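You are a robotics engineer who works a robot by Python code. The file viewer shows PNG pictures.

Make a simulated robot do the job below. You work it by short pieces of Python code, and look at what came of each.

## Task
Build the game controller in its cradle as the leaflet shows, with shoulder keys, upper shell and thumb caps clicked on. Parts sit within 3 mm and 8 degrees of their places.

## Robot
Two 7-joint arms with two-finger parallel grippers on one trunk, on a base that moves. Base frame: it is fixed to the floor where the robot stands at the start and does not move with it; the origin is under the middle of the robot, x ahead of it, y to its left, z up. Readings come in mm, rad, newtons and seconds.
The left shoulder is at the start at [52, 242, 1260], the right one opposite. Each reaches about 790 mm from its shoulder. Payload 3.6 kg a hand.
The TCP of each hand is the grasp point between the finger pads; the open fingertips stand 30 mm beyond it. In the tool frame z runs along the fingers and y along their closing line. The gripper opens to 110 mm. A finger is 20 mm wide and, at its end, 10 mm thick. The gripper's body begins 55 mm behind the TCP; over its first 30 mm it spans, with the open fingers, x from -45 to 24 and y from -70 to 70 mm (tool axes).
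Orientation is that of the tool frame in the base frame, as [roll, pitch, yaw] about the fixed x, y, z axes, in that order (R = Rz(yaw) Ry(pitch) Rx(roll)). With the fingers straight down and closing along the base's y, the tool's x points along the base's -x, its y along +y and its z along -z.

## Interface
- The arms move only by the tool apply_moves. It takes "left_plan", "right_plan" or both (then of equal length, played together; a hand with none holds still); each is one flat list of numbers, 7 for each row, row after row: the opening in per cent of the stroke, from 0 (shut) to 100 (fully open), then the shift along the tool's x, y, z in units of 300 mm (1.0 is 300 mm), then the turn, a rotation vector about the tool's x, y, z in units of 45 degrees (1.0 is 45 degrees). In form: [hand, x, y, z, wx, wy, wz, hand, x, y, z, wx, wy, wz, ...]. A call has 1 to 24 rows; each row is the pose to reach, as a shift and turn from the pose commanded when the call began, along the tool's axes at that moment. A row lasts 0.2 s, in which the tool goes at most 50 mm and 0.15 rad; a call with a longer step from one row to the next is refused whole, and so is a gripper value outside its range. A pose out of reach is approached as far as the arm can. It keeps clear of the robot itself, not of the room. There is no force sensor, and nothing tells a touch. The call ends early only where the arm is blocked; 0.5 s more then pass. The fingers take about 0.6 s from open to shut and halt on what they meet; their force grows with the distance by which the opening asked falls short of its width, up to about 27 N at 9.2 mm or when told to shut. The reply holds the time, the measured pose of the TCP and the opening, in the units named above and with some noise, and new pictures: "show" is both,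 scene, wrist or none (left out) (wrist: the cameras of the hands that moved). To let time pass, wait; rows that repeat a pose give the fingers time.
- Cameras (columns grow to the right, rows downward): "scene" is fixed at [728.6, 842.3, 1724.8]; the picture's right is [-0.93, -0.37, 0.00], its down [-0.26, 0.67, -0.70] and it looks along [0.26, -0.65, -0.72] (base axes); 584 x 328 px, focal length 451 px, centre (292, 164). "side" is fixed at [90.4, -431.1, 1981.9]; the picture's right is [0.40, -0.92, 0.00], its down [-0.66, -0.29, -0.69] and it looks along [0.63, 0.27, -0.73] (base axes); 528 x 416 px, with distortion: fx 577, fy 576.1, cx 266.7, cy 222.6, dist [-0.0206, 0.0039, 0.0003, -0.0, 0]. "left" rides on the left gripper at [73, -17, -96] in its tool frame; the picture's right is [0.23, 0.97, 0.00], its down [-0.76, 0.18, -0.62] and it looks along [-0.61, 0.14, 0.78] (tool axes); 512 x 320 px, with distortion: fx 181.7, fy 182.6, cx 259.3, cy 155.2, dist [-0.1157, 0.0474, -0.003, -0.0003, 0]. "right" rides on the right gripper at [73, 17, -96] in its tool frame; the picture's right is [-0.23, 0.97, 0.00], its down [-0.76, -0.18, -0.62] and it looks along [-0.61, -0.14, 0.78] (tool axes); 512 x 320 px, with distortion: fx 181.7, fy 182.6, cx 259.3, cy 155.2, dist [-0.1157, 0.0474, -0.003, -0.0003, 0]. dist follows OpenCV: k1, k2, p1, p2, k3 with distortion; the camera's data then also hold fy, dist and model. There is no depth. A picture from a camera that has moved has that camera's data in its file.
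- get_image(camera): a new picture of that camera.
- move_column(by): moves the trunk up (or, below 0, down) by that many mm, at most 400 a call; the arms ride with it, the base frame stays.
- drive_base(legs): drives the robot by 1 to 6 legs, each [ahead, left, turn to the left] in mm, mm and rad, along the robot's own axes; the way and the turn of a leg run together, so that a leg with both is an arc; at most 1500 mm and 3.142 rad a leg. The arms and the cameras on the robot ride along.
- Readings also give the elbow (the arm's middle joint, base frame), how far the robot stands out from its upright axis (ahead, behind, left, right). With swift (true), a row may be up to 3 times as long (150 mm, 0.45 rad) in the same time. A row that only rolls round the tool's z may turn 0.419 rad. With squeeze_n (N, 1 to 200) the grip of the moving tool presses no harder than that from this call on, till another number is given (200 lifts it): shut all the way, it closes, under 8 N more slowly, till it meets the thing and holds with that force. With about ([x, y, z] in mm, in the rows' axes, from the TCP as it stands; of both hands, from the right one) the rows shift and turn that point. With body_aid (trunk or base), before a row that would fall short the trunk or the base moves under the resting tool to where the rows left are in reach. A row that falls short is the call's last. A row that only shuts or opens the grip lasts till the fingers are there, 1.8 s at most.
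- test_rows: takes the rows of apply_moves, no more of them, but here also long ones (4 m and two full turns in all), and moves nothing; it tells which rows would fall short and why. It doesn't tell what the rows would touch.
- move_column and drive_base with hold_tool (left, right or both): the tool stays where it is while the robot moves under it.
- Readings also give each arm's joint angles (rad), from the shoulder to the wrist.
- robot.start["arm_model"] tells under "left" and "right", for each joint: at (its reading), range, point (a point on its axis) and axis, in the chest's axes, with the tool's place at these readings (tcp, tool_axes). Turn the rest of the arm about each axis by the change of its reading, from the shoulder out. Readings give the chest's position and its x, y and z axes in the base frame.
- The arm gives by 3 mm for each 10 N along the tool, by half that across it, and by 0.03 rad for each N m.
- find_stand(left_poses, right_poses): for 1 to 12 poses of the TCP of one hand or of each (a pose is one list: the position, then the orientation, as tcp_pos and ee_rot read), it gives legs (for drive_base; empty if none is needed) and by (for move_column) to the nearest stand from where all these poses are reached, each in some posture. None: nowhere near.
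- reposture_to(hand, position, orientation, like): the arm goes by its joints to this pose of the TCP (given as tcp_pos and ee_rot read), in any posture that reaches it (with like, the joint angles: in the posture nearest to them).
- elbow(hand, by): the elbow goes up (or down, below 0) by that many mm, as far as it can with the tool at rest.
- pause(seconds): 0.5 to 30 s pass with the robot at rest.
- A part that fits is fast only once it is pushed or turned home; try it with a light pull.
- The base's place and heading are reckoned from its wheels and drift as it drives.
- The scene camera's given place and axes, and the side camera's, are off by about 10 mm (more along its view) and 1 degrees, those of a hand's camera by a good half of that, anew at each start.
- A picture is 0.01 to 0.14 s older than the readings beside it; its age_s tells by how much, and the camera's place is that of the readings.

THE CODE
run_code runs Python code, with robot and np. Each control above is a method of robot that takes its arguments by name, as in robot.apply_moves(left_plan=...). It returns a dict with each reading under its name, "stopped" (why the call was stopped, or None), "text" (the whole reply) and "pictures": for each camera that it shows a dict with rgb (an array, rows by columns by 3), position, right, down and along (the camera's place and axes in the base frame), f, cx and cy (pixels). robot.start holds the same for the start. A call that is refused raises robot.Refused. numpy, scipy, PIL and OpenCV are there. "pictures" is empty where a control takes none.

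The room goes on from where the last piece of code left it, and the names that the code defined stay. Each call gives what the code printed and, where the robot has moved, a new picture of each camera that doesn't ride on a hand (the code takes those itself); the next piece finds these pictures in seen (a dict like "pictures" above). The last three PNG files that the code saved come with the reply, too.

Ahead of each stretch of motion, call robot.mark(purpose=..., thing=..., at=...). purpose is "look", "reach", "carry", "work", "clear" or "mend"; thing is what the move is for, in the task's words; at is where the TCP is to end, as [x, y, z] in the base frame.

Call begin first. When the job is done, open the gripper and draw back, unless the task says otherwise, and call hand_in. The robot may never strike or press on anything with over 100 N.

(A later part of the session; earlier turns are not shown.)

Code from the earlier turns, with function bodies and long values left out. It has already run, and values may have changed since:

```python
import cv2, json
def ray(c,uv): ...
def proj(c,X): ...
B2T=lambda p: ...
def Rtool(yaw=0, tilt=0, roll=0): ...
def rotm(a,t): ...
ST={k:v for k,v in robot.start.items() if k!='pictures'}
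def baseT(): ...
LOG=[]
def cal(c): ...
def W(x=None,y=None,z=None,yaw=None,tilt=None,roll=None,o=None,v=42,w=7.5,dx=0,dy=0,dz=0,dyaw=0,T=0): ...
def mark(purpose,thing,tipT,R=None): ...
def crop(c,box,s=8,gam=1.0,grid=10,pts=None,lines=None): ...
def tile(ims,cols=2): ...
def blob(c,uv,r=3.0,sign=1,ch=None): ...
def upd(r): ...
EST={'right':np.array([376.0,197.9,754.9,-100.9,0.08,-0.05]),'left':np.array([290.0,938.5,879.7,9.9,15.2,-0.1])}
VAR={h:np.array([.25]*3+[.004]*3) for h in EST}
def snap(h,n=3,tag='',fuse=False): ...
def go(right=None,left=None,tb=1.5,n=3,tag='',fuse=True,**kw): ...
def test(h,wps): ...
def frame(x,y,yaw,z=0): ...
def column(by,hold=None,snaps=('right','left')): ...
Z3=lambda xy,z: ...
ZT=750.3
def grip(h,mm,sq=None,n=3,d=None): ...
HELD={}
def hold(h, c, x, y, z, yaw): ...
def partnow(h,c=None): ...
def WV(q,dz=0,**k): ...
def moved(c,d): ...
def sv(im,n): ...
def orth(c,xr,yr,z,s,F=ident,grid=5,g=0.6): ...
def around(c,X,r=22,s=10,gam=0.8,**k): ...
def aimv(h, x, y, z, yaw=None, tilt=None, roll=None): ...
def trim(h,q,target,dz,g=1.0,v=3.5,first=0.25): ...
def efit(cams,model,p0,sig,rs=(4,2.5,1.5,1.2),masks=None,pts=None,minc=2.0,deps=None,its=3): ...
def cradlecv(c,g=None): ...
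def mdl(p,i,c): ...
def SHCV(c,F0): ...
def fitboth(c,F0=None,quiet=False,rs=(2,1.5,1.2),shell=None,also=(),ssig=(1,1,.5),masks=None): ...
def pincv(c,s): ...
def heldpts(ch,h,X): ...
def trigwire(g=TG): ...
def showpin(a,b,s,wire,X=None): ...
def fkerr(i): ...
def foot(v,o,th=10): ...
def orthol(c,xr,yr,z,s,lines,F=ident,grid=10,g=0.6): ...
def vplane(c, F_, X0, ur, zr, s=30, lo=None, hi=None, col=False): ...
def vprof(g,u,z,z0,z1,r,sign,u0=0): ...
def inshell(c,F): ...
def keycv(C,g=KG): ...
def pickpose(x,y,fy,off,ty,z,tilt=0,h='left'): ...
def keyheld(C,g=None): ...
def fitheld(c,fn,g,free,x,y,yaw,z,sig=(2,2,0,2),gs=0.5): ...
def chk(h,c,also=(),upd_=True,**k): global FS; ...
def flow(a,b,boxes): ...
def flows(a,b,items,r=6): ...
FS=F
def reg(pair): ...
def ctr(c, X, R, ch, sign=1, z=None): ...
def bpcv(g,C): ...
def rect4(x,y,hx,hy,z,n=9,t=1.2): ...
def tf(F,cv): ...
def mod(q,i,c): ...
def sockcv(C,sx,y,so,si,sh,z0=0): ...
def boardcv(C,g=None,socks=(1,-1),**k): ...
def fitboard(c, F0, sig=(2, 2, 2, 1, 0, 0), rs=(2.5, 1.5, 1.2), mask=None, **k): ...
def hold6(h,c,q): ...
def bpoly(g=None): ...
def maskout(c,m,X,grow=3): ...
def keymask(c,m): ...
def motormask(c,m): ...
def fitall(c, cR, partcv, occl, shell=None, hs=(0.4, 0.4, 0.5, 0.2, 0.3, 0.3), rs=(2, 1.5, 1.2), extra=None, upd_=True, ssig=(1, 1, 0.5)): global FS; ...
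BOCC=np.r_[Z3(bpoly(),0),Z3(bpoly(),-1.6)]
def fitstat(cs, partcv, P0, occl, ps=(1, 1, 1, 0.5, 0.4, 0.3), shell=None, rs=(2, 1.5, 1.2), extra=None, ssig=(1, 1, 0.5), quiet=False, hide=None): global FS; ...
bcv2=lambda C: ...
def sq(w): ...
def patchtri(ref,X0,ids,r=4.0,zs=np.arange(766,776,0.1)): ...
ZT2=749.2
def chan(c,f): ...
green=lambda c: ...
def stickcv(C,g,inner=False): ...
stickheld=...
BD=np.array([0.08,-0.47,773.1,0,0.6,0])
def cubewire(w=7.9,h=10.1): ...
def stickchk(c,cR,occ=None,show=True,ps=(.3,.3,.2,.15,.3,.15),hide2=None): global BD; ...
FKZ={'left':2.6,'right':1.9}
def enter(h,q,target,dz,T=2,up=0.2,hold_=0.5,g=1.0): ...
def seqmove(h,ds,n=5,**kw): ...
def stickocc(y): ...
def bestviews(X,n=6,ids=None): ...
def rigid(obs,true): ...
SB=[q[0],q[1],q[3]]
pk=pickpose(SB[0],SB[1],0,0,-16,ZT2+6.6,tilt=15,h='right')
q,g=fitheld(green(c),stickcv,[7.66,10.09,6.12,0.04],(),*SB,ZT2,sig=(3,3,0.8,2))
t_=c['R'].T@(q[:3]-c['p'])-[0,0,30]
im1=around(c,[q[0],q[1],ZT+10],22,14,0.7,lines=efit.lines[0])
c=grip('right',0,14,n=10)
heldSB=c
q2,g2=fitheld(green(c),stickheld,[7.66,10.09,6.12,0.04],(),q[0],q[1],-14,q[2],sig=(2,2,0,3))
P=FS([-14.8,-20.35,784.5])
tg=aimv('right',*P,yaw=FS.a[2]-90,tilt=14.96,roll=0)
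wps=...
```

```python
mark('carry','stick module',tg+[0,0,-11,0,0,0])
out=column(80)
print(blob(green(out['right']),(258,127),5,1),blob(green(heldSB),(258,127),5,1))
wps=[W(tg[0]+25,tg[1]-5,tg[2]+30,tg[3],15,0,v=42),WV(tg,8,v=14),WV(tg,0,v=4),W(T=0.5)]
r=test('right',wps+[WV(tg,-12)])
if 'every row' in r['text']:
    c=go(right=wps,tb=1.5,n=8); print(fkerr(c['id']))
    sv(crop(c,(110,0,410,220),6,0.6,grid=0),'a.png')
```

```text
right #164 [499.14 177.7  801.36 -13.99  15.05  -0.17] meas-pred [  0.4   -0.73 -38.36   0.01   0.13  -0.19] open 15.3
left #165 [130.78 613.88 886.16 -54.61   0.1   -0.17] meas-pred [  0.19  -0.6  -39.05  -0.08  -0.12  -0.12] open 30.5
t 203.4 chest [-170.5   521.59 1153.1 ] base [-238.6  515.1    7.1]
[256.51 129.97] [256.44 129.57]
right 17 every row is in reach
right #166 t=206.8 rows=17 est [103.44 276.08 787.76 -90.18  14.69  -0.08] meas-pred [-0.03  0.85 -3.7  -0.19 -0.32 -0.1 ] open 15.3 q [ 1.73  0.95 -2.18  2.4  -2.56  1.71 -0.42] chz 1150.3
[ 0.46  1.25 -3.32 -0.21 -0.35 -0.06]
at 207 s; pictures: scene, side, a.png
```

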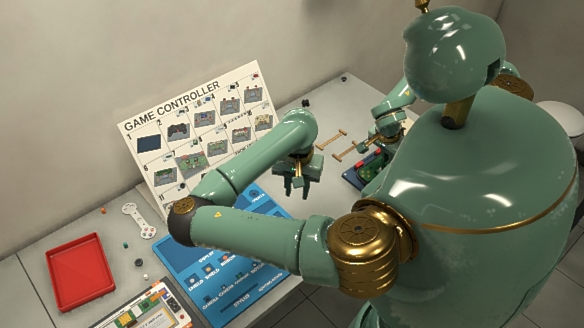

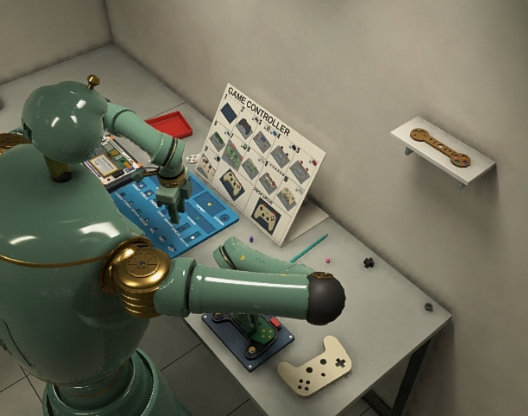

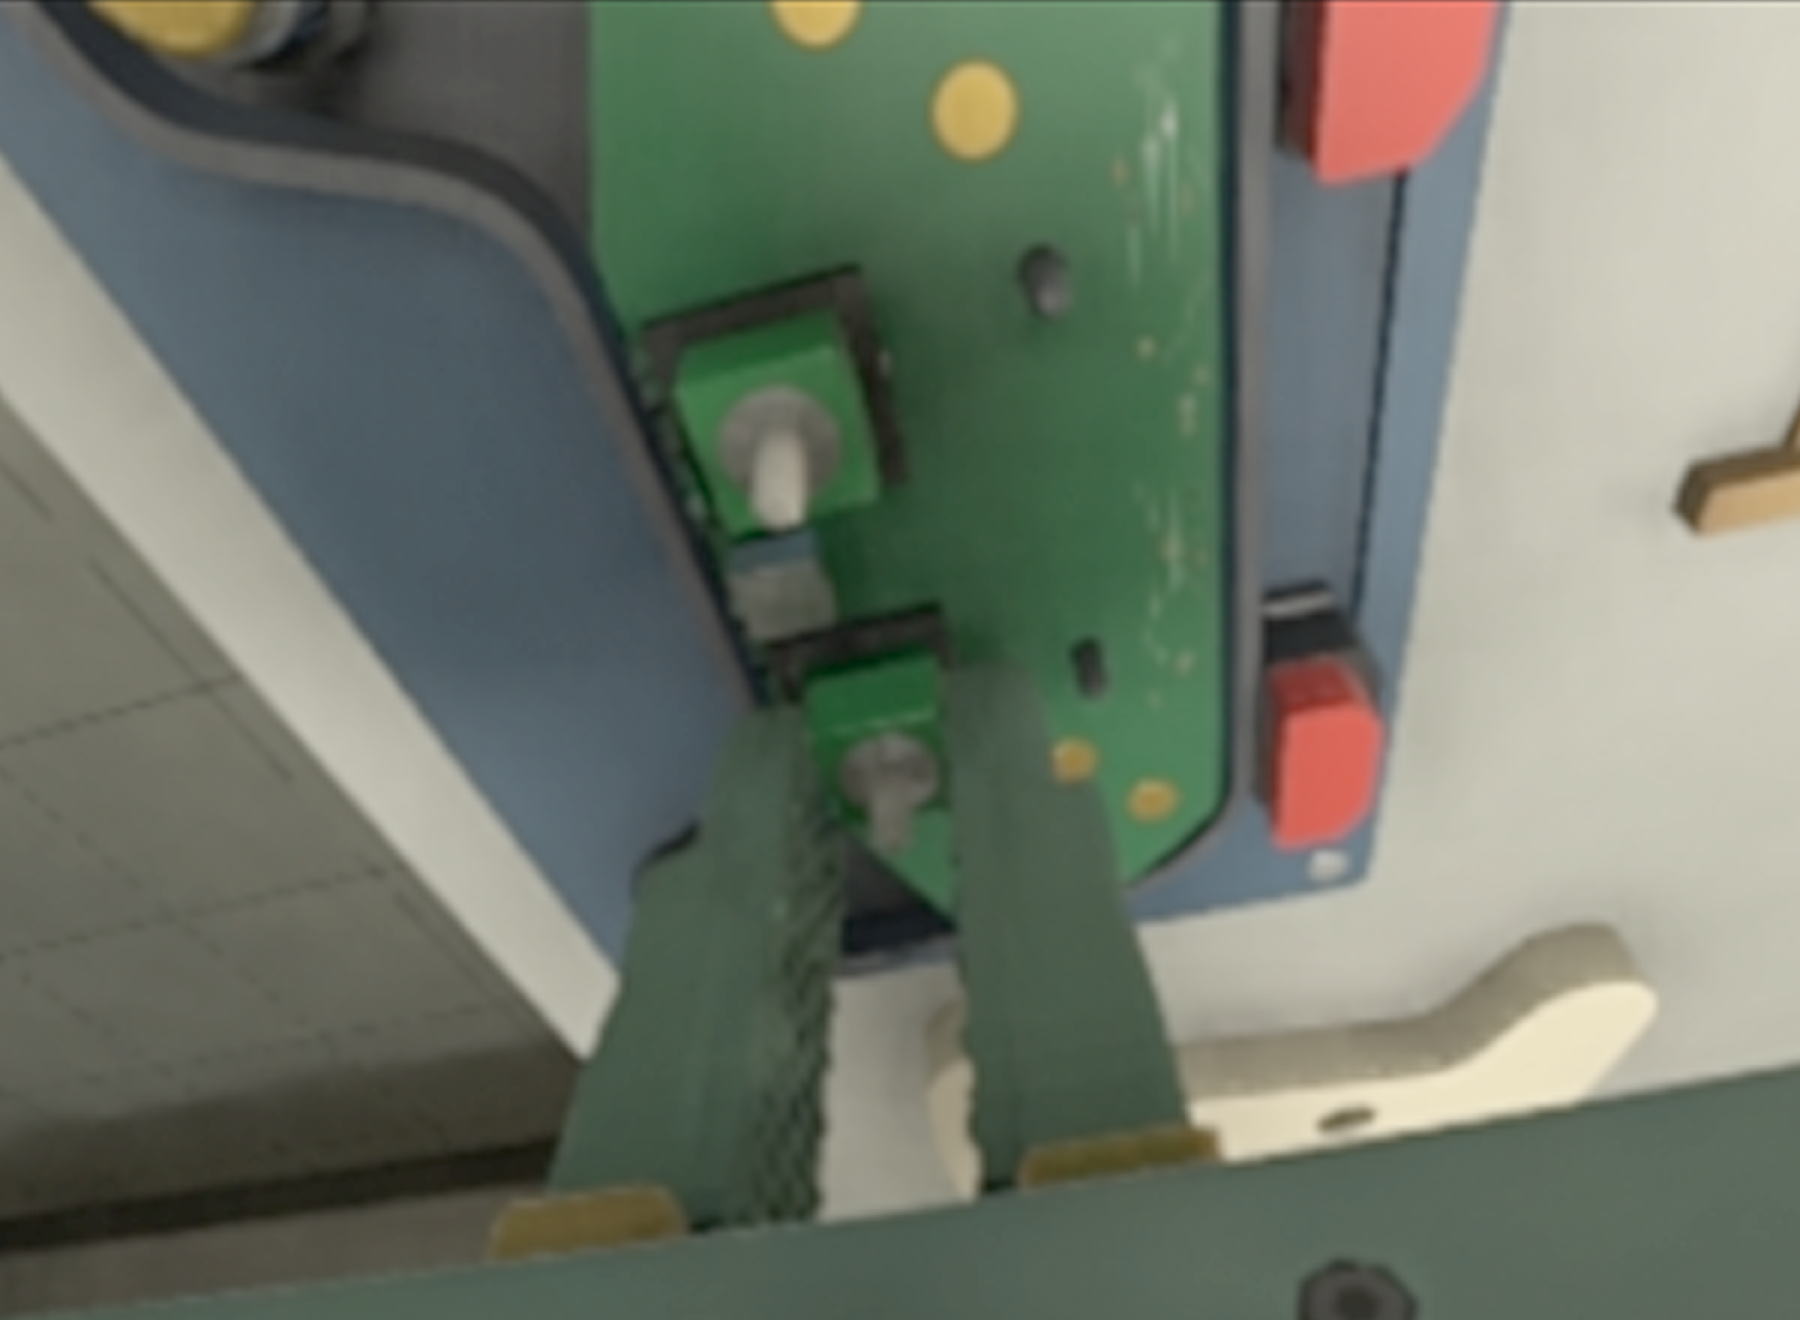

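```python
def column(by,hold=None):
    kw={'hold_tool':hold} if hold else {}
    r=upd(robot.move_column(by=by,**kw)); out={}; 
    for h in EST:
        VAR[h]=VAR[h]+1e4; c=snap(h,3,fuse=True); out[h]=c; print(h,'#%d'%c['id'],np.round(EST[h],2),'moved',np.round(c['dev'],2),'open',ST[h+'_opening'],np.round(ST[h+'_joint angles'],2))
    print('t',ST['clock'],'chest',B2T(ST['chest position']),'base',np.round(baseT(),1)); return out
hideA=lambda x,m:maskout(x,m,FS(stickocc(20)),2)
FKZ['right']=1.0
def stickchk(c,cR,occ=None,ps=(.3,.3,.2,.15,.3,.15),hide2=None,dz=None):
    h=c['hand']; dz=(c['dev'][2]-(c['par'][2]-c['pred'][2])) if dz is None else dz; c0=moved(c,[0,0,dz-1.2]) if dz>1.8 else c
    X=heldpts(c0,h,np.r_[Z3(sq(8),0),Z3(sq(8),10),[[0,0,25]]] if occ is None else occ)
    cs=[c0]+([cR] if cR is not None else [])
    hd=lambda x,m:maskout(x,m if hide2 is None else hide2(x,m),X,2)
    bd=fitstat(cs,bcv2,BD,BOCC,ps=ps,hide=hd); a=fitstat.cams[0]
    p_,e_=partnow(h,a); q=frame(bd[0],bd[1],bd[3]).inv(FS.inv(p_)); print('   part on board',q,'ypr',e_-[FS.a[2]+bd[3],0,0],'fk',fkerr(c['id'])[:3]); stickchk.bd=bd
    return fitstat.cams,q
(a,),q=stickchk(c,None,hide2=hideA); L=efit.lines
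Ls=[(proj(a,heldpts(a,'right',w)),2) for w in cubewire()]+[(proj(a,FS(w+[-14.8,19.7,773.2])),2) for w in cubewire()]
sv(crop(a,(130,0,370,180),8,0.6,grid=0,lines=L[0]+[(x,1) for x in L[1]]+Ls),'a.png')
sv(tile([crop(x,(238,102,278,150),18,0.6) for x in(heldSB,c)]),'b.png')
```

```text
err [ 1.58 -1.05 -1.24  0.36  0.01 -0.09] shell [10.51 -0.05] -0.22 part in shell [  0.24  -0.53 773.06  -0.07   0.46   0.1 ] n=359 med=0.13px
   part on board [-13.75 -19.51 780.13] ypr [0.06 0.17 0.26] fk [ 0.46  1.25 -3.32]
at 207 s; pictures: a.png, b.png
```

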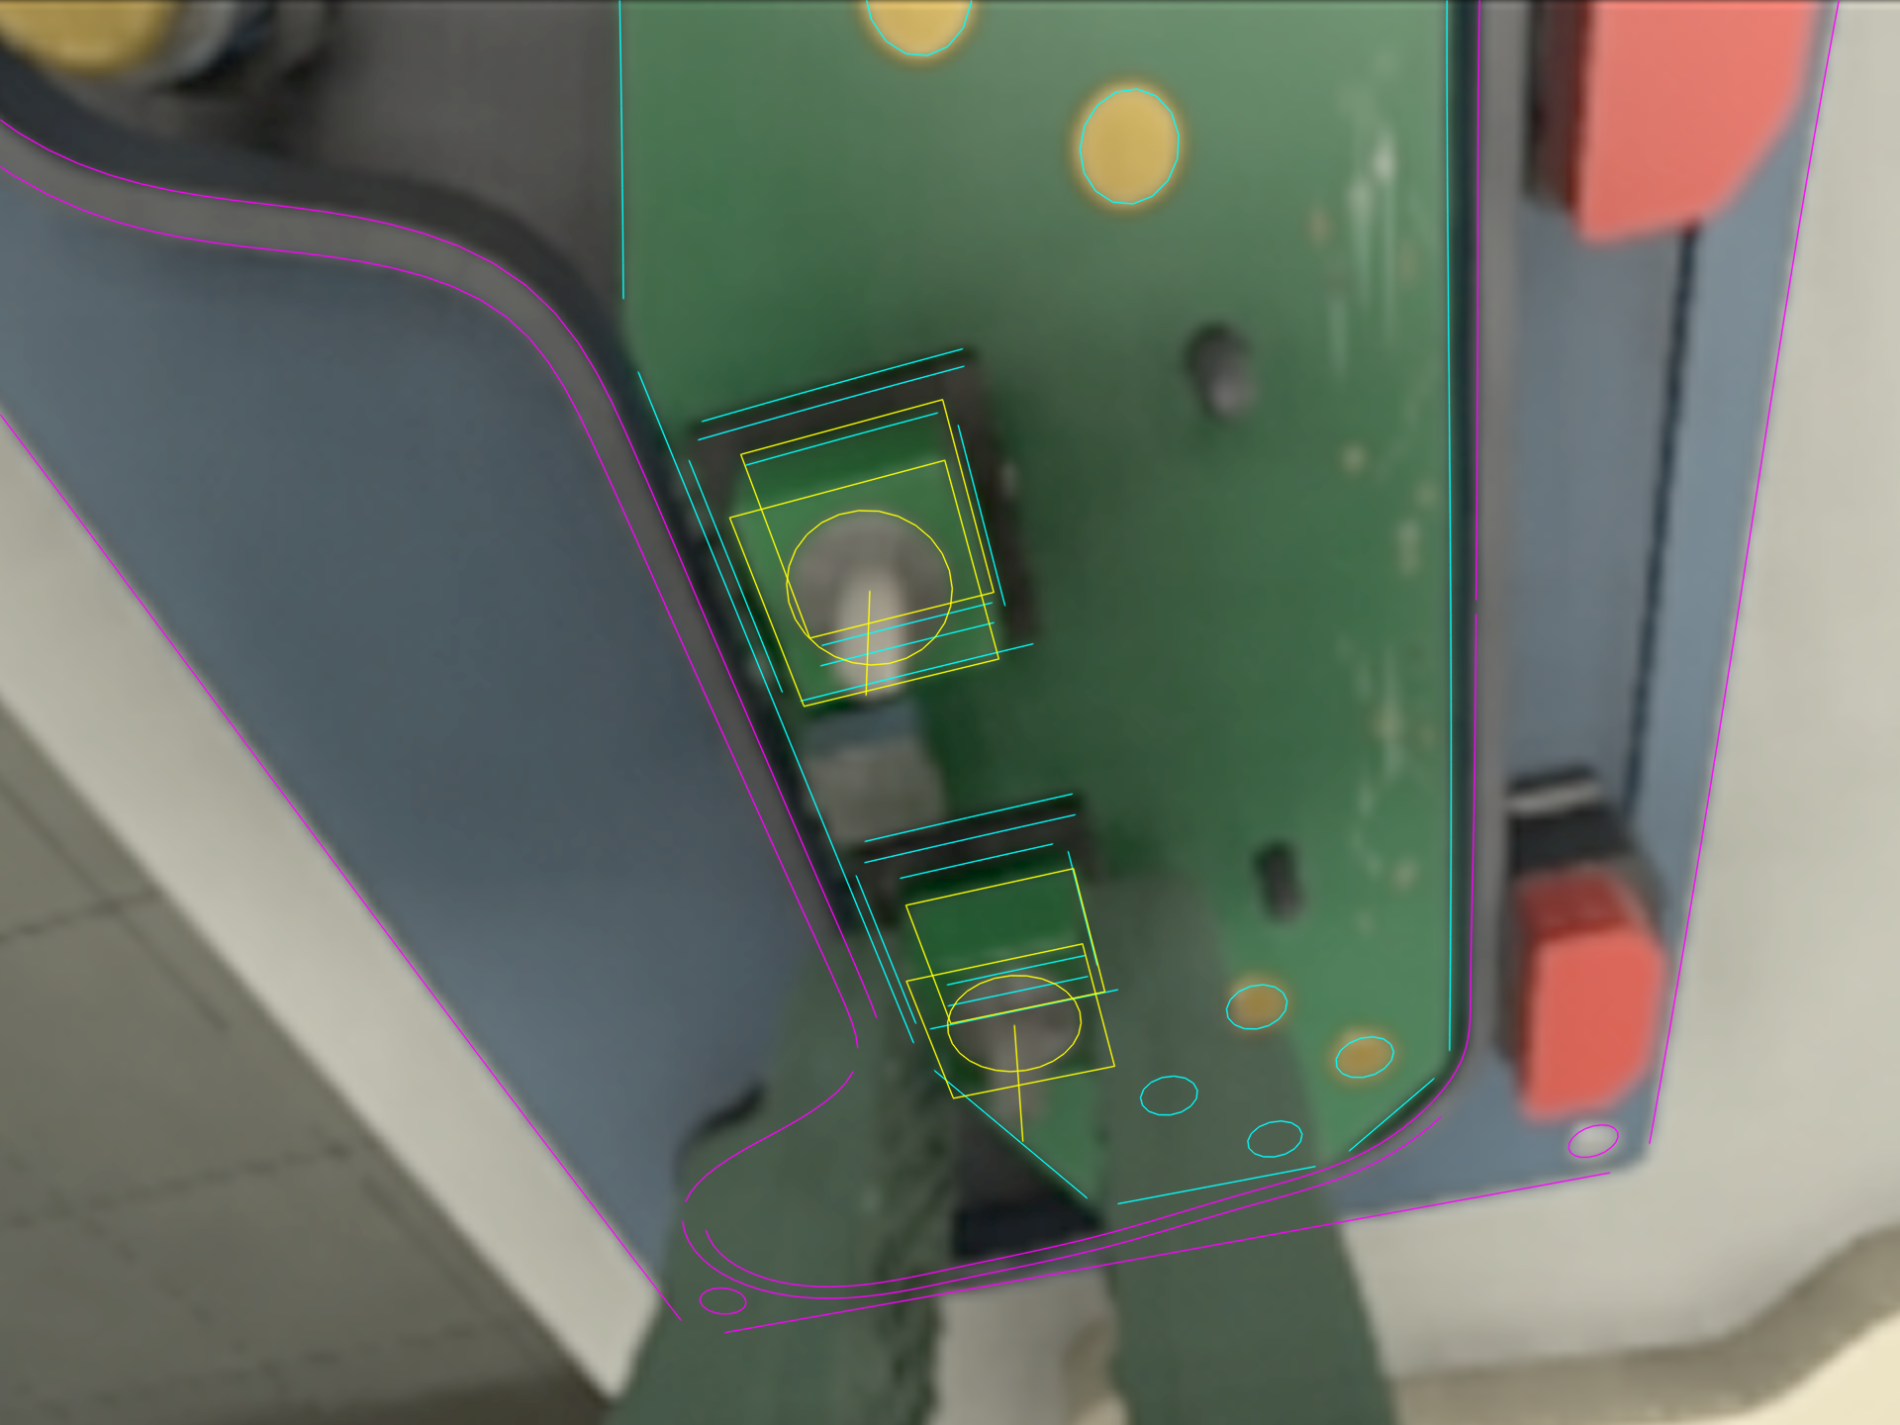

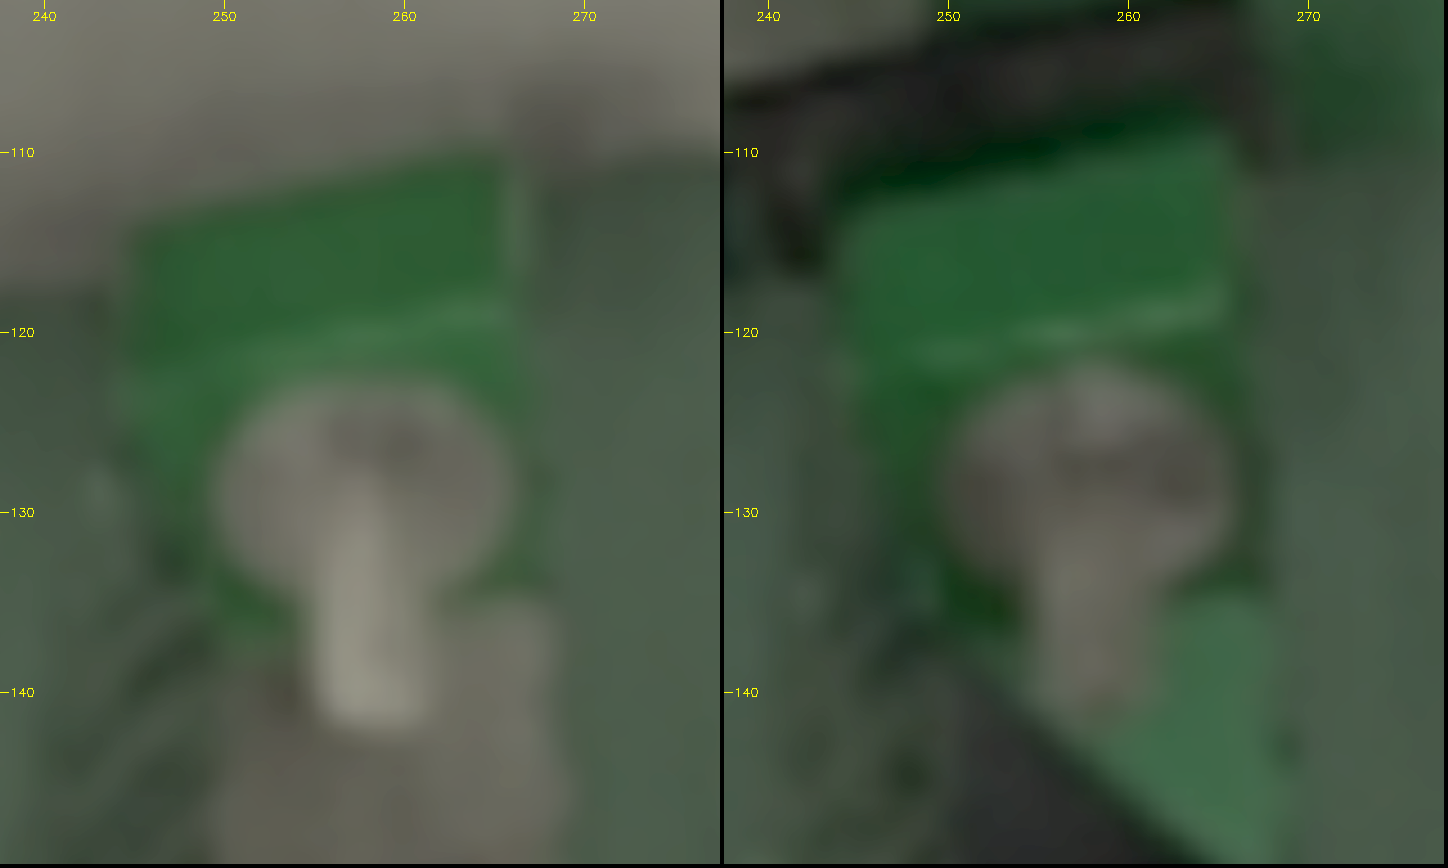

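```python
c=trim('right',q,(-14.85,-20.0),-2.5,g=0.85,v=1.2,first=0.1)
(a,),q=stickchk(c,None,hide2=hideA)
```

```text
right #167 t=207.9 rows=5 est [102.51 275.66 785.26 -90.18  14.69  -0.08] meas-pred [-0.41 -0.16  1.21  0.02 -0.09 -0.04] open 15.3 q [ 1.72  0.95 -2.18  2.4  -2.57  1.7  -0.42] chz 1150.3
err [ 1.54 -1.2  -0.7   0.33 -0.1   0.09] shell [10.32  0.31] -0.26 part in shell [  0.34  -0.57 773.13  -0.07   0.41   0.15] n=331 med=0.13px
   part on board [-14.6  -20.4  778.17] ypr [ 0.06 -0.01  0.37] fk [0.73 0.27 0.25]
at 208 s; pictures: scene, side
```

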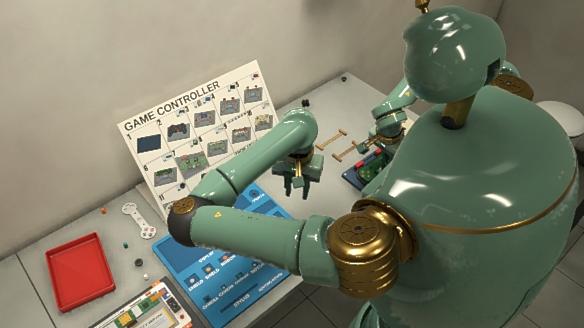

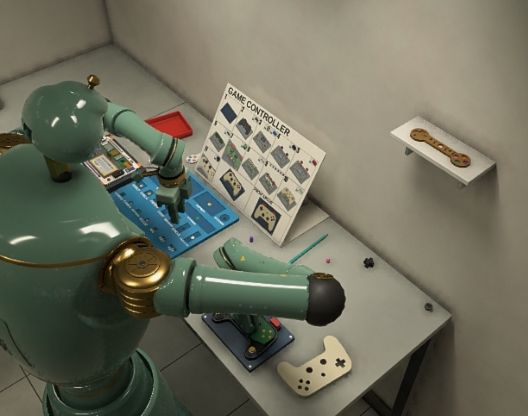

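```python
c=seqmove('right',[(-0.12,0.25,-0.6),(-0.12,0.25,-2.8),(-0.12,0.25,-5.2)])
(a,),q=stickchk(c,None,hide2=hideA); sv(crop(c,(225,90,295,155),14,0.6),'a.png')
```

```text
right #168 t=208.9 [102.39 275.91 780.06 -90.18  14.69  -0.08] meas-pred [ 0.57  0.23  2.75 -0.01 -0.05  0.11] open 15.3
err [ 1.92 -1.15  1.89  0.31 -0.03  0.05] shell [10.29  0.07] -0.34 part in shell [  0.51  -0.47 773.08   0.02   0.4    0.16] n=311 med=0.13px
   part on board [-14.49 -19.96 775.56] ypr [0.03 0.04 0.3 ] fk [1.13 0.94 3.2 ]
at 209 s; pictures: scene, side, a.png
```

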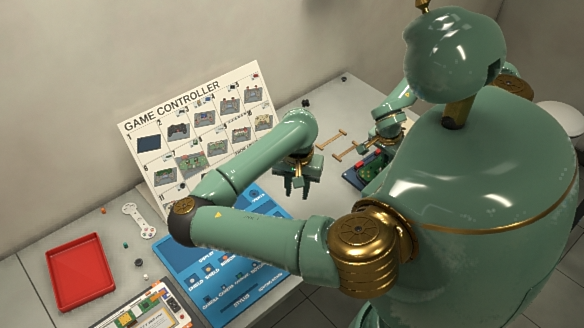

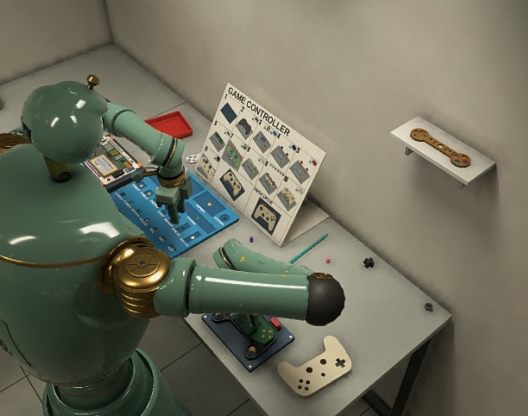

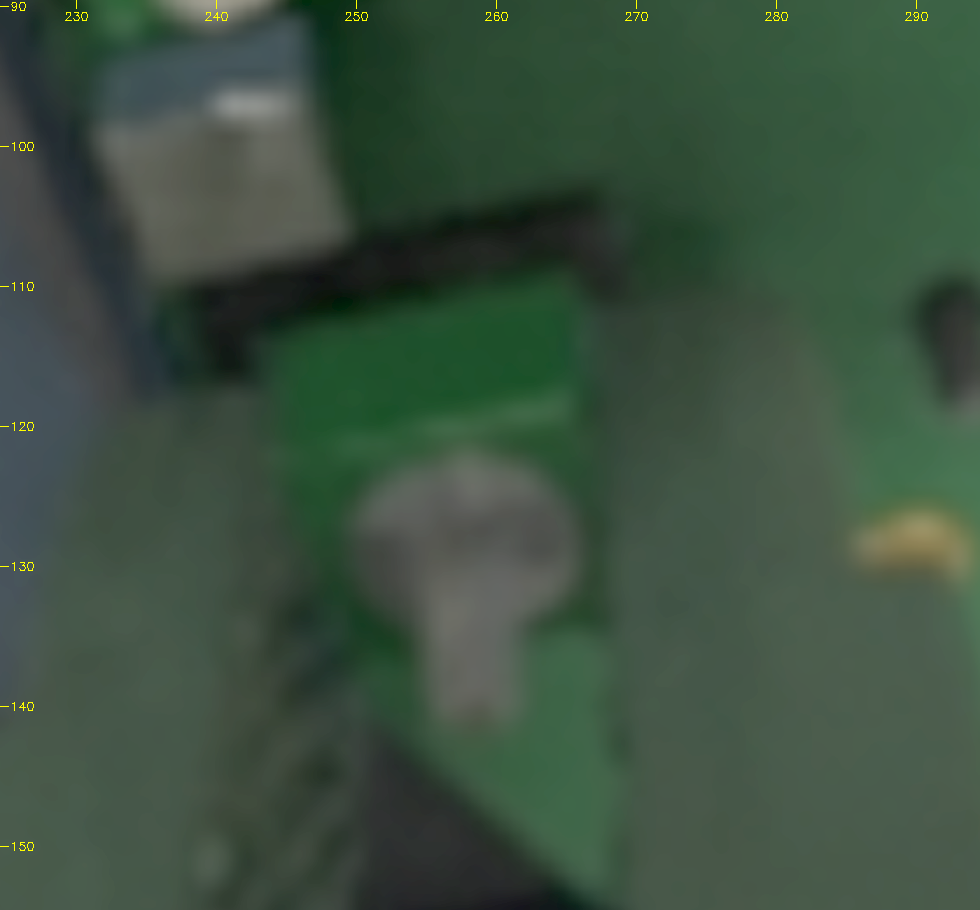

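```python
Rr=Rtool(*EST['right'][3:]); HELD['right']=(HELD['right'][0]+Rr.T@np.array([-0.1,0.7,0.7]),HELD['right'][1])
c=seqmove('right',[(0,0,3.0),(-0.25,-0.75,4.0),(-0.25,-0.75,3.0),(-0.25,-0.75,1.0),(-0.25,-0.75,-0.9)])
(a,),q=stickchk(c,None,hide2=hideA); sv(crop(c,(225,90,295,155),14,0.6),'a.png')
```

```text
right #169 t=210.2 [102.14 275.16 779.16 -90.18  14.69  -0.08] meas-pred [ 0.3   0.6   3.5   0.09 -0.05  0.28] open 15.3
err [ 1.77 -0.67  2.41  0.23 -0.03  0.16] shell [10.32 -0.07] -0.38 part in shell [  0.52  -0.34 773.05   0.01   0.38   0.16] n=307 med=0.11px
   part on board [-15.   -19.54 775.88] ypr [ 0.   -0.07  0.3 ] fk [0.61 1.1  3.55]
at 210 s; pictures: scene, side, a.png
```

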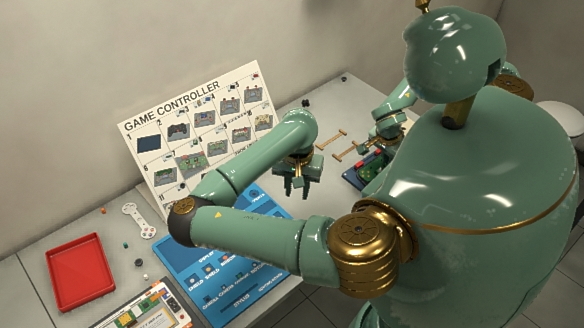

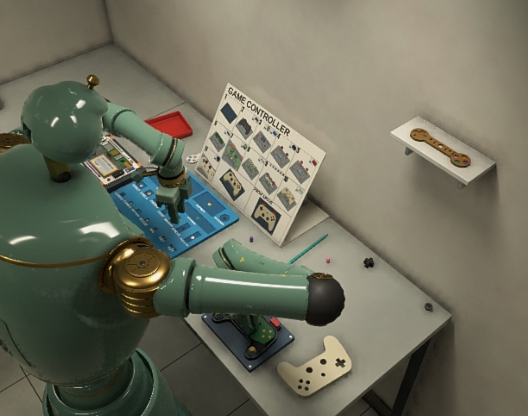

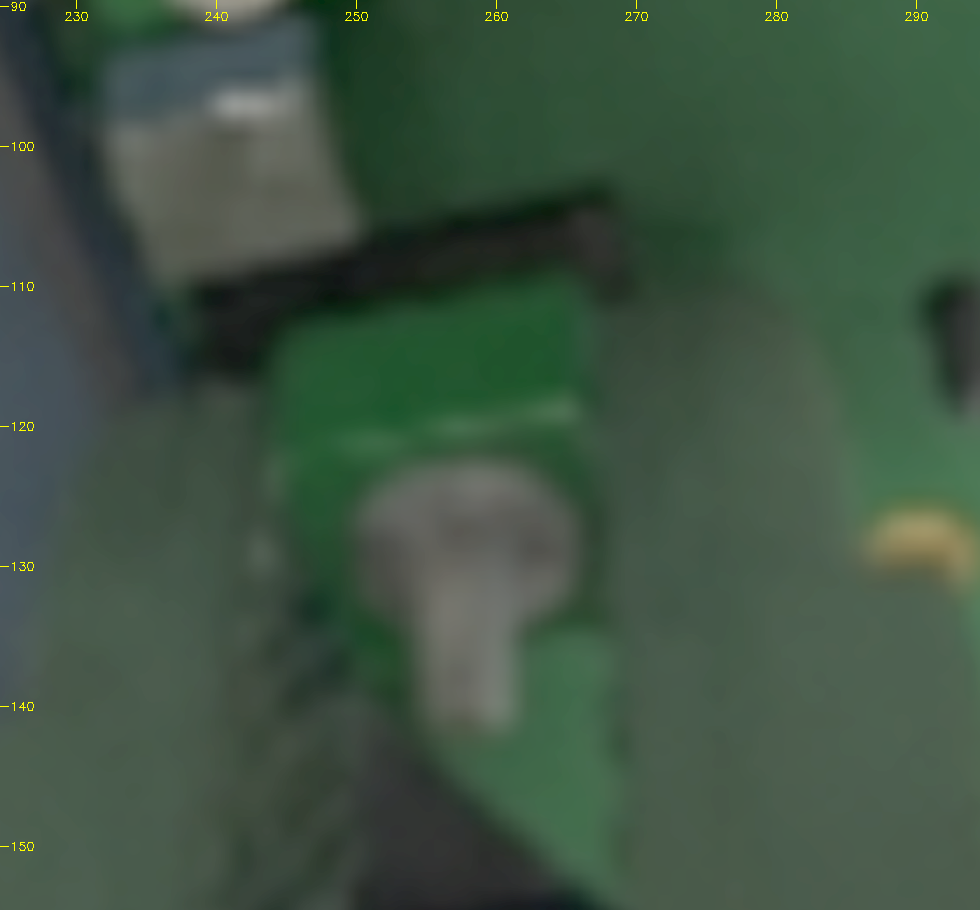

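```python
def prof(x,z,ys,xs=np.arange(-21,-8.9,0.5),bd=None):
    F_=frame(bd[0],bd[1],bd[3]); P=np.array([[u,y,z] for y in ys for u in xs]); uv=proj(x,FS(F_(P))).astype(np.float32)
    return cv2.remap(x['rgb'].astype(np.float32),uv[:,0].reshape(len(ys),-1),uv[:,1].reshape(len(ys),-1),cv2.INTER_CUBIC).mean(1)
ys=np.arange(-3,-18,-0.5); FS0=FS; out_={}
for i in(166,167,168,169):
    (x,),_=stickchk(cal(LOG[i]),None,hide2=hideA); out_[i]=prof(x,776.3,ys,bd=stickchk.bd)
for k,y in enumerate(ys): print('%6.1f'%y,*[np.round(out_[i][k]).astype(int) for i in out_])
```

```text
err [ 1.57 -1.03 -1.24  0.37  0.02 -0.08] shell [10.5  -0.03] -0.22 part in shell [  0.25  -0.53 773.04  -0.07   0.45   0.09] n=361 med=0.14px
   part on board [-13.86 -18.81 780.83] ypr [0.06 0.16 0.25] fk [ 0.46  1.25 -3.32]
err [ 1.54 -1.21 -0.71  0.33 -0.1   0.09] shell [10.32  0.29] -0.26 part in shell [  0.34  -0.57 773.13  -0.06   0.41   0.15] n=330 med=0.13px
   part on board [-14.7  -19.7  778.87] ypr [ 0.06 -0.01  0.37] fk [0.73 0.27 0.25]
err [ 1.92 -1.15  1.89  0.31 -0.03  0.05] shell [10.29  0.07] -0.34 part in shell [  0.51  -0.47 773.08   0.02   0.4    0.16] n=311 med=0.13px
   part on board [-14.6  -19.26 776.26] ypr [0.03 0.04 0.3 ] fk [1.13 0.94 3.2 ]
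err [ 1.77 -0.67  2.41  0.23 -0.03  0.16] shell [10.32 -0.07] -0.38 part in shell [  0.52  -0.34 773.05   0.01   0.38   0.16] n=307 med=0.11px
   part on board [-15.   -19.54 775.88] ypr [ 0.   -0.07  0.3 ] fk [0.61 1.1  3.55]
  -3.0 [21 32 20] [21 33 22] [23 34 22] [24 36 24]
  -3.5 [20 32 20] [21 33 22] [23 34 22] [24 36 24]
  -4.0 [20 32 20] [21 34 22] [23 33 22] [25 36 24]
  -4.5 [21 32 20] [21 34 22] [23 33 22] [26 36 25]
  -5.0 [20 31 20] [21 33 23] [23 33 23] [26 36 26]
  -5.5 [19 29 19] [20 31 22] [22 30 22] [25 34 25]
  -6.0 [16 24 16] [18 27 18] [17 24 17] [20 27 20]
  -6.5 [11 17 11] [12 19 13] [12 16 12] [13 18 13]
  -7.0 [ 6 11  7] [ 7 12  8] [ 7 10  7] [ 7 11  8]
  -7.5 [5 8 5] [5 8 6] [5 7 5] [5 8 6]
  -8.0 [6 8 6] [6 8 6] [5 7 5] [5 7 6]
  -8.5 [ 9 10  8] [ 8 10  8] [6 7 6] [6 8 7]
  -9.0 [10 11  9] [10 11 10] [6 8 6] [6 9 7]
  -9.5 [10 11  9] [10 12 10] [5 8 5] [5 9 6]
 -10.0 [10 11  9] [10 12  9] [4 9 4] [ 4 10  5]
 -10.5 [ 9 11  8] [ 8 12  9] [ 3 13  5] [ 4 14  6]
 -11.0 [ 7 11  7] [ 7 12  7] [ 5 19  7] [ 6 20  8]
 -11.5 [ 5 10  5] [ 5 12  6] [ 7 26 11] [ 8 28 12]
 -12.0 [ 3 10  4] [ 3 13  5] [ 9 32 13] [10 34 15]
 -12.5 [ 1 10  3] [ 1 14  4] [ 9 36 14] [11 38 16]
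 -13.0 [ 0 12  2] [ 2 18  6] [ 8 37 14] [10 40 16]
 -13.5 [ 1 16  4] [ 4 24  9] [ 8 38 14] [10 41 16]
 -14.0 [ 3 22  7] [ 7 31 13] [ 8 38 14] [ 9 41 15]
 -14.5 [ 8 30 12] [10 37 16] [ 7 38 14] [ 9 42 15]
 -15.0 [11 37 16] [11 40 17] [ 7 38 14] [ 9 42 15]
 -15.5 [12 41 18] [10 41 17] [ 8 38 14] [ 9 42 15]
 -16.0 [12 43 18] [10 41 17] [ 8 38 14] [ 9 42 15]
 -16.5 [11 44 17] [ 9 41 16] [ 8 39 14] [ 9 41 15]
 -17.0 [11 44 17] [ 9 42 16] [ 7 39 14] [ 8 41 15]
 -17.5 [10 44 17] [ 9 42 16] [ 7 39 13] [ 8 42 15]
at 210 s; pictures: none, as the robot has not moved
```

```python
c=seqmove('right',[(0,0,3.2),(0.15,-0.65,5.2),(0.15,-0.65,4.3)])
(a,),q=stickchk(c,None,hide2=hideA)
```

```text
right #170 t=211.1 [102.29 274.51 783.46 -90.18  14.69  -0.08] meas-pred [ 0.49  0.17 -0.36  0.07 -0.1   0.06] open 15.3
err [ 1.77 -1.21 -1.52  0.34 -0.08 -0.08] shell [10.51 -0.04] -0.23 part in shell [  0.29  -0.5  773.15  -0.06   0.39   0.13] n=360 med=0.15px
   part on board [-14.88 -20.57 776.25] ypr [0.02 0.16 0.35] fk [ 0.11  0.79 -0.32]
at 211 s; pictures: scene, side
```

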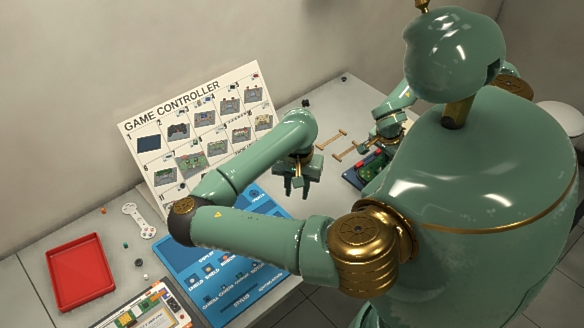

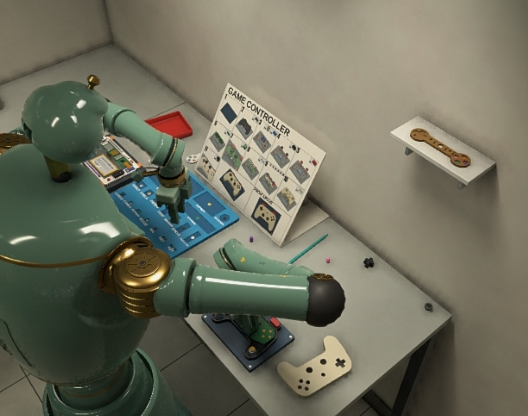

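```python
c=seqmove('right',[(0,0.12,-1.5),(0,0.12,-3.6)])
(a,),q=stickchk(c,None,hide2=hideA); sv(crop(c,(225,90,295,155),14,0.6),'a.png')
```

```text
right #171 t=212.0 [102.29 274.63 779.86 -90.18  14.69  -0.08] meas-pred [-0.32 -0.36 -0.32  0.13 -0.19  0.04] open 15.3
err [ 1.24 -1.25 -1.05  0.36 -0.12  0.01] shell [10.49  0.36] -0.02 part in shell [  0.15  -0.92 773.43   0.18   0.09   0.1 ] n=323 med=0.14px
   part on board [-15.39 -20.36 773.12] ypr [-0.4   0.08  0.39] fk [-0.07  0.26  0.38]
at 212 s; pictures: scene, side, a.png
```

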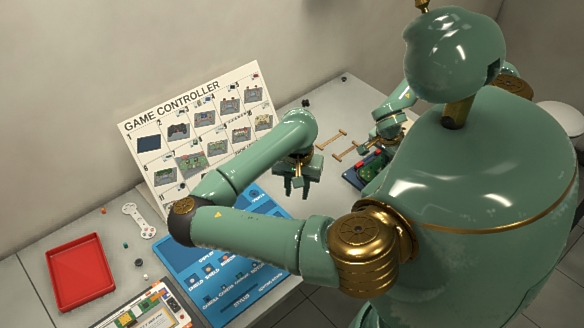

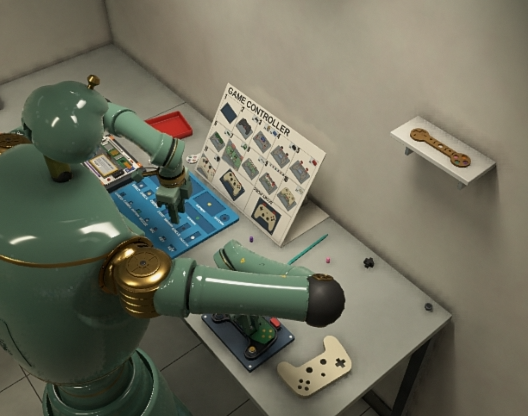

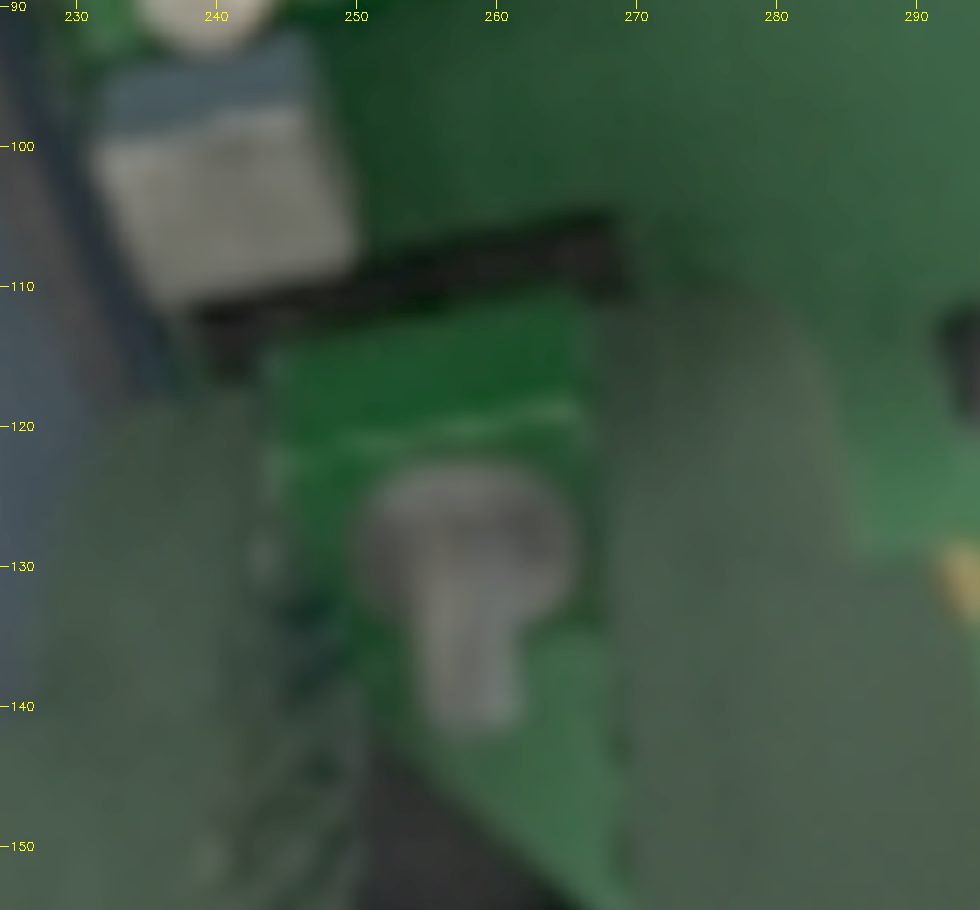

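```python
wps=[W(dz=-0.6,T=0.7),W(o=25,T=2),W(dz=22,dy=3,v=11),W(dx=40,dy=5,dz=22,v=25,o=32)]
r=test('right',wps)
if 'every row' in r['text']:
    mark('clear','stick module',EST['right']+[40,8,43,0,0,0])
    c=go(right=wps,tb=0.8,fuse=False,n=8)
    hideAB=lambda x,m:maskout(x,maskout(x,m,FS(stickocc(20)),2),FS(stickocc(-20)),2)
    bd=fitstat([c],bcv2,BD,BOCC,ps=(.3,.3,.2,.15,.3,.15),hide=hideAB); a=fitstat.cams[0]; seatSB=a
    sv(crop(a,(100,0,330,170),8,0.6,grid=0,lines=[proj(a,FS(w+[-14.7,s*20-0.4,773.2])) for w in cubewire()[1:] for s in(1,-1)]),'a.png')
x=cal(LOG[157])
for u in((105,188.5),(405,228.5),(37,254),(445,286),(55,263),(433,289)):
    v=x['R'].T@ray(x,u)[0]; o=x['R'].T@(x['position']-x['p']); print(u,o+v*(24-o[0])/v[0])
```

```text
right 9 every row is in reach
right #172 t=214.4 rows=8 est [142.29 282.63 823.26 -90.18  14.69  -0.08] meas-pred [-0.04  0.89  0.23  0.06 -0.05  0.11] open 32.1 q [ 1.83  0.94 -2.11  2.33 -2.42  1.75 -0.55] chz 1150.3
err [ 1.32 -0.25 -0.73  0.38  0.01 -0.05] shell [10.94  0.04] -0.13 part in shell [  0.43  -0.49 772.98   0.34   0.71   0.17] n=396 med=0.11px
(105, 188.5) [ 24.   -53.45 -56.74]
(405, 228.5) [ 24.    53.91 -56.79]
(37, 254) [ 24.   -54.39 -74.9 ]
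(445, 286) [ 24.    53.25 -75.12]
(55, 263) [ 24.   -50.14 -76.51]
(433, 289) [ 24.    47.98 -76.29]
at 214 s; pictures: scene, side, a.png
```

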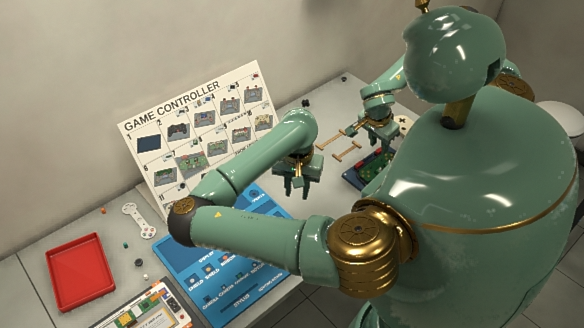

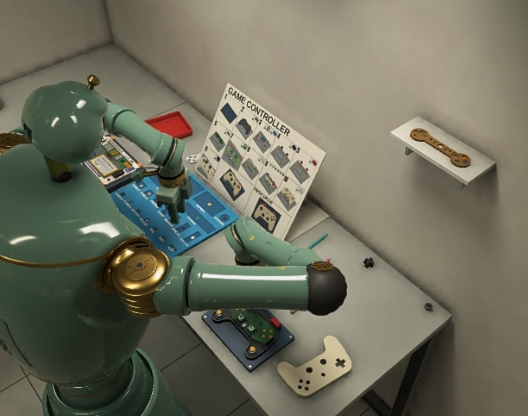

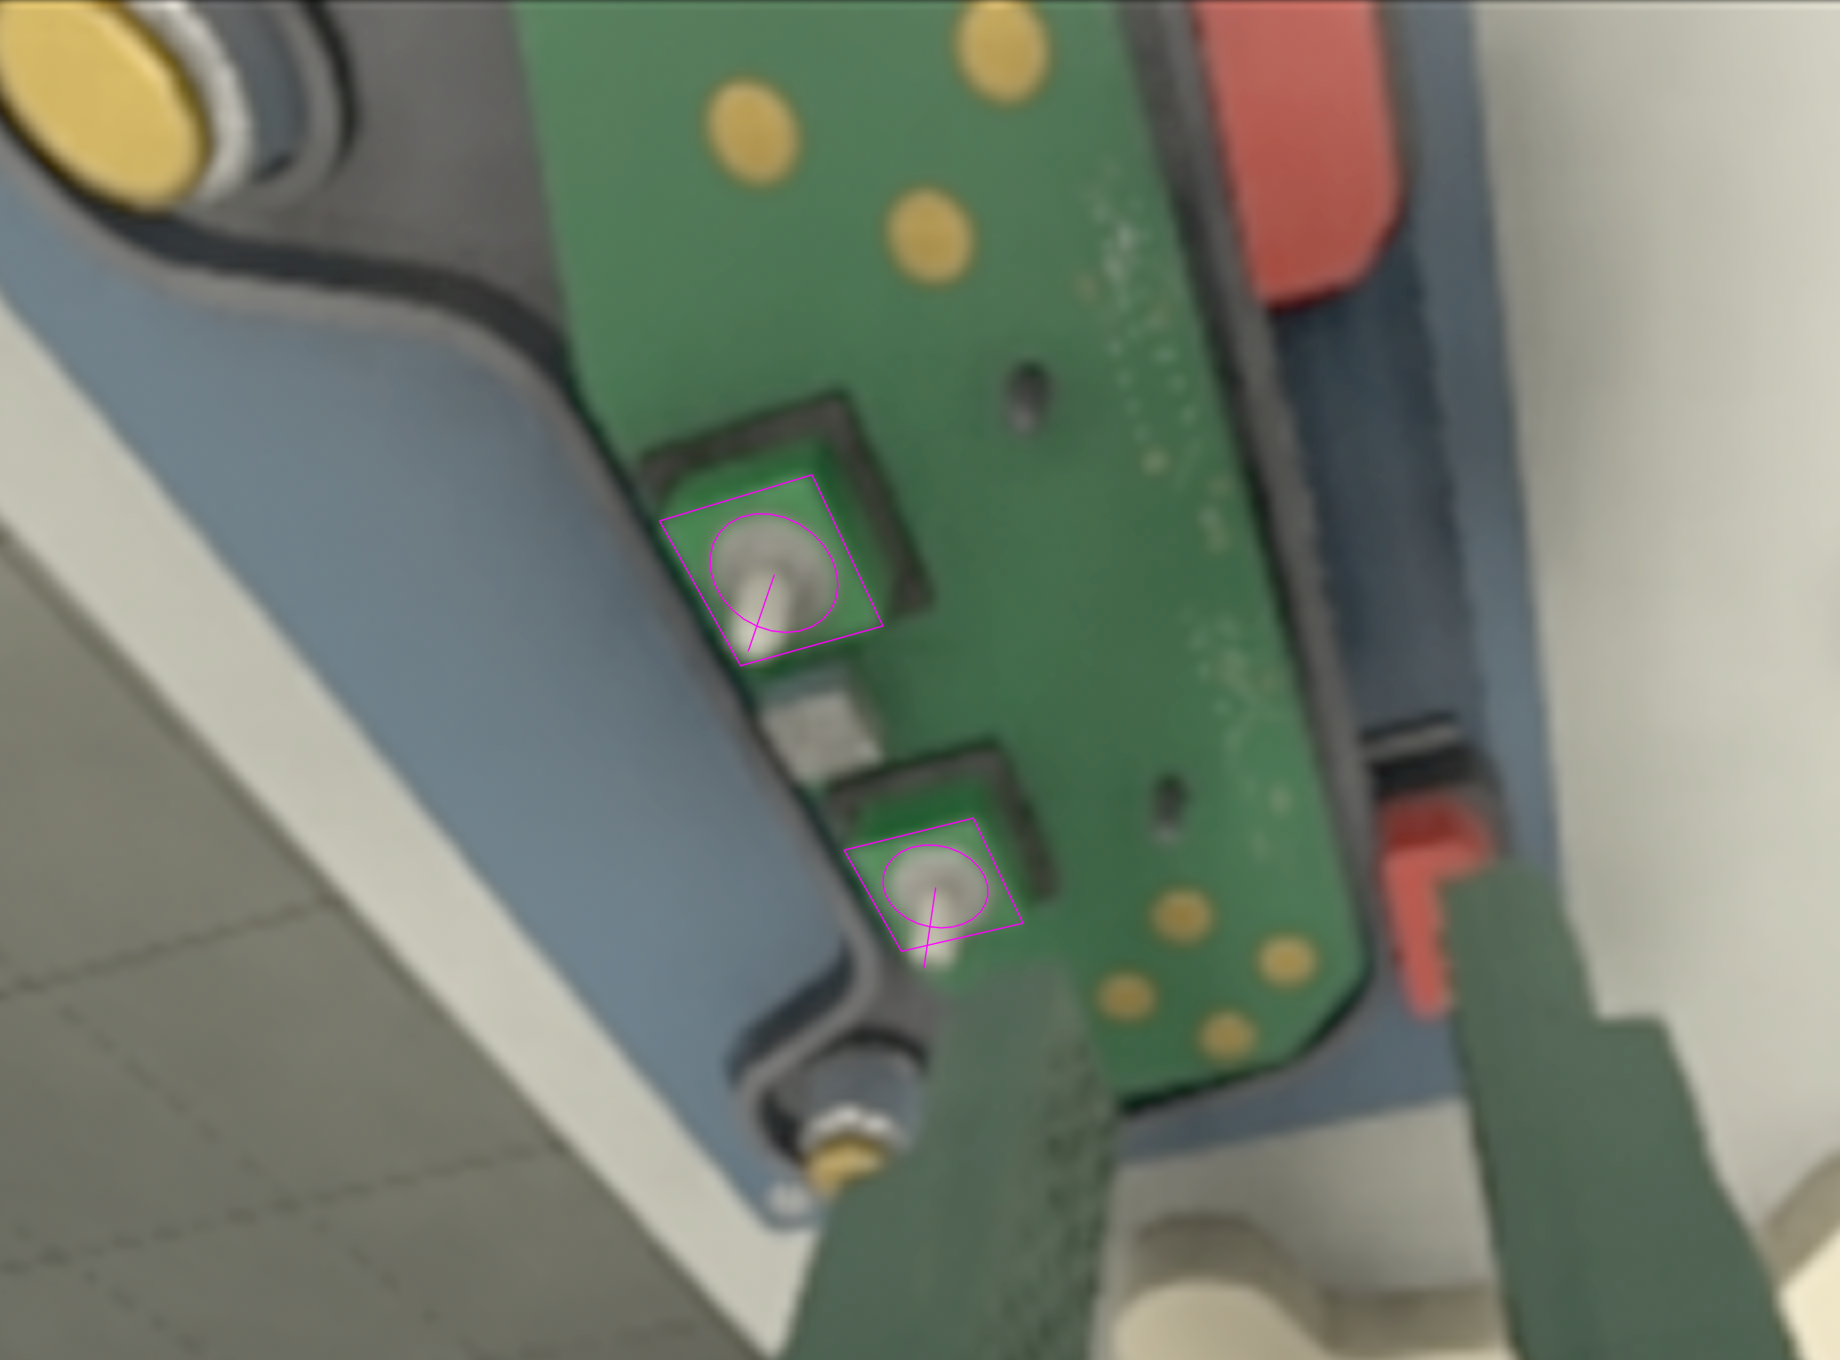

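```python
vs=[cal(LOG[i]) for i in(161,162,160)]
sv(tile([around(x,[492,248,757],32,9,0.55) for x in vs[:2]]+[orth(vs[0],(467,517),(223,273),z,11.5,grid=5,g=0.5) for z in(749.2,764.5)]+[orth(vs[1],(467,517),(223,273),z,11.5,grid=5,g=0.5) for z in(749.2,764.5)],2),'a.png')
```

```text
at 214 s; pictures: a.png
```

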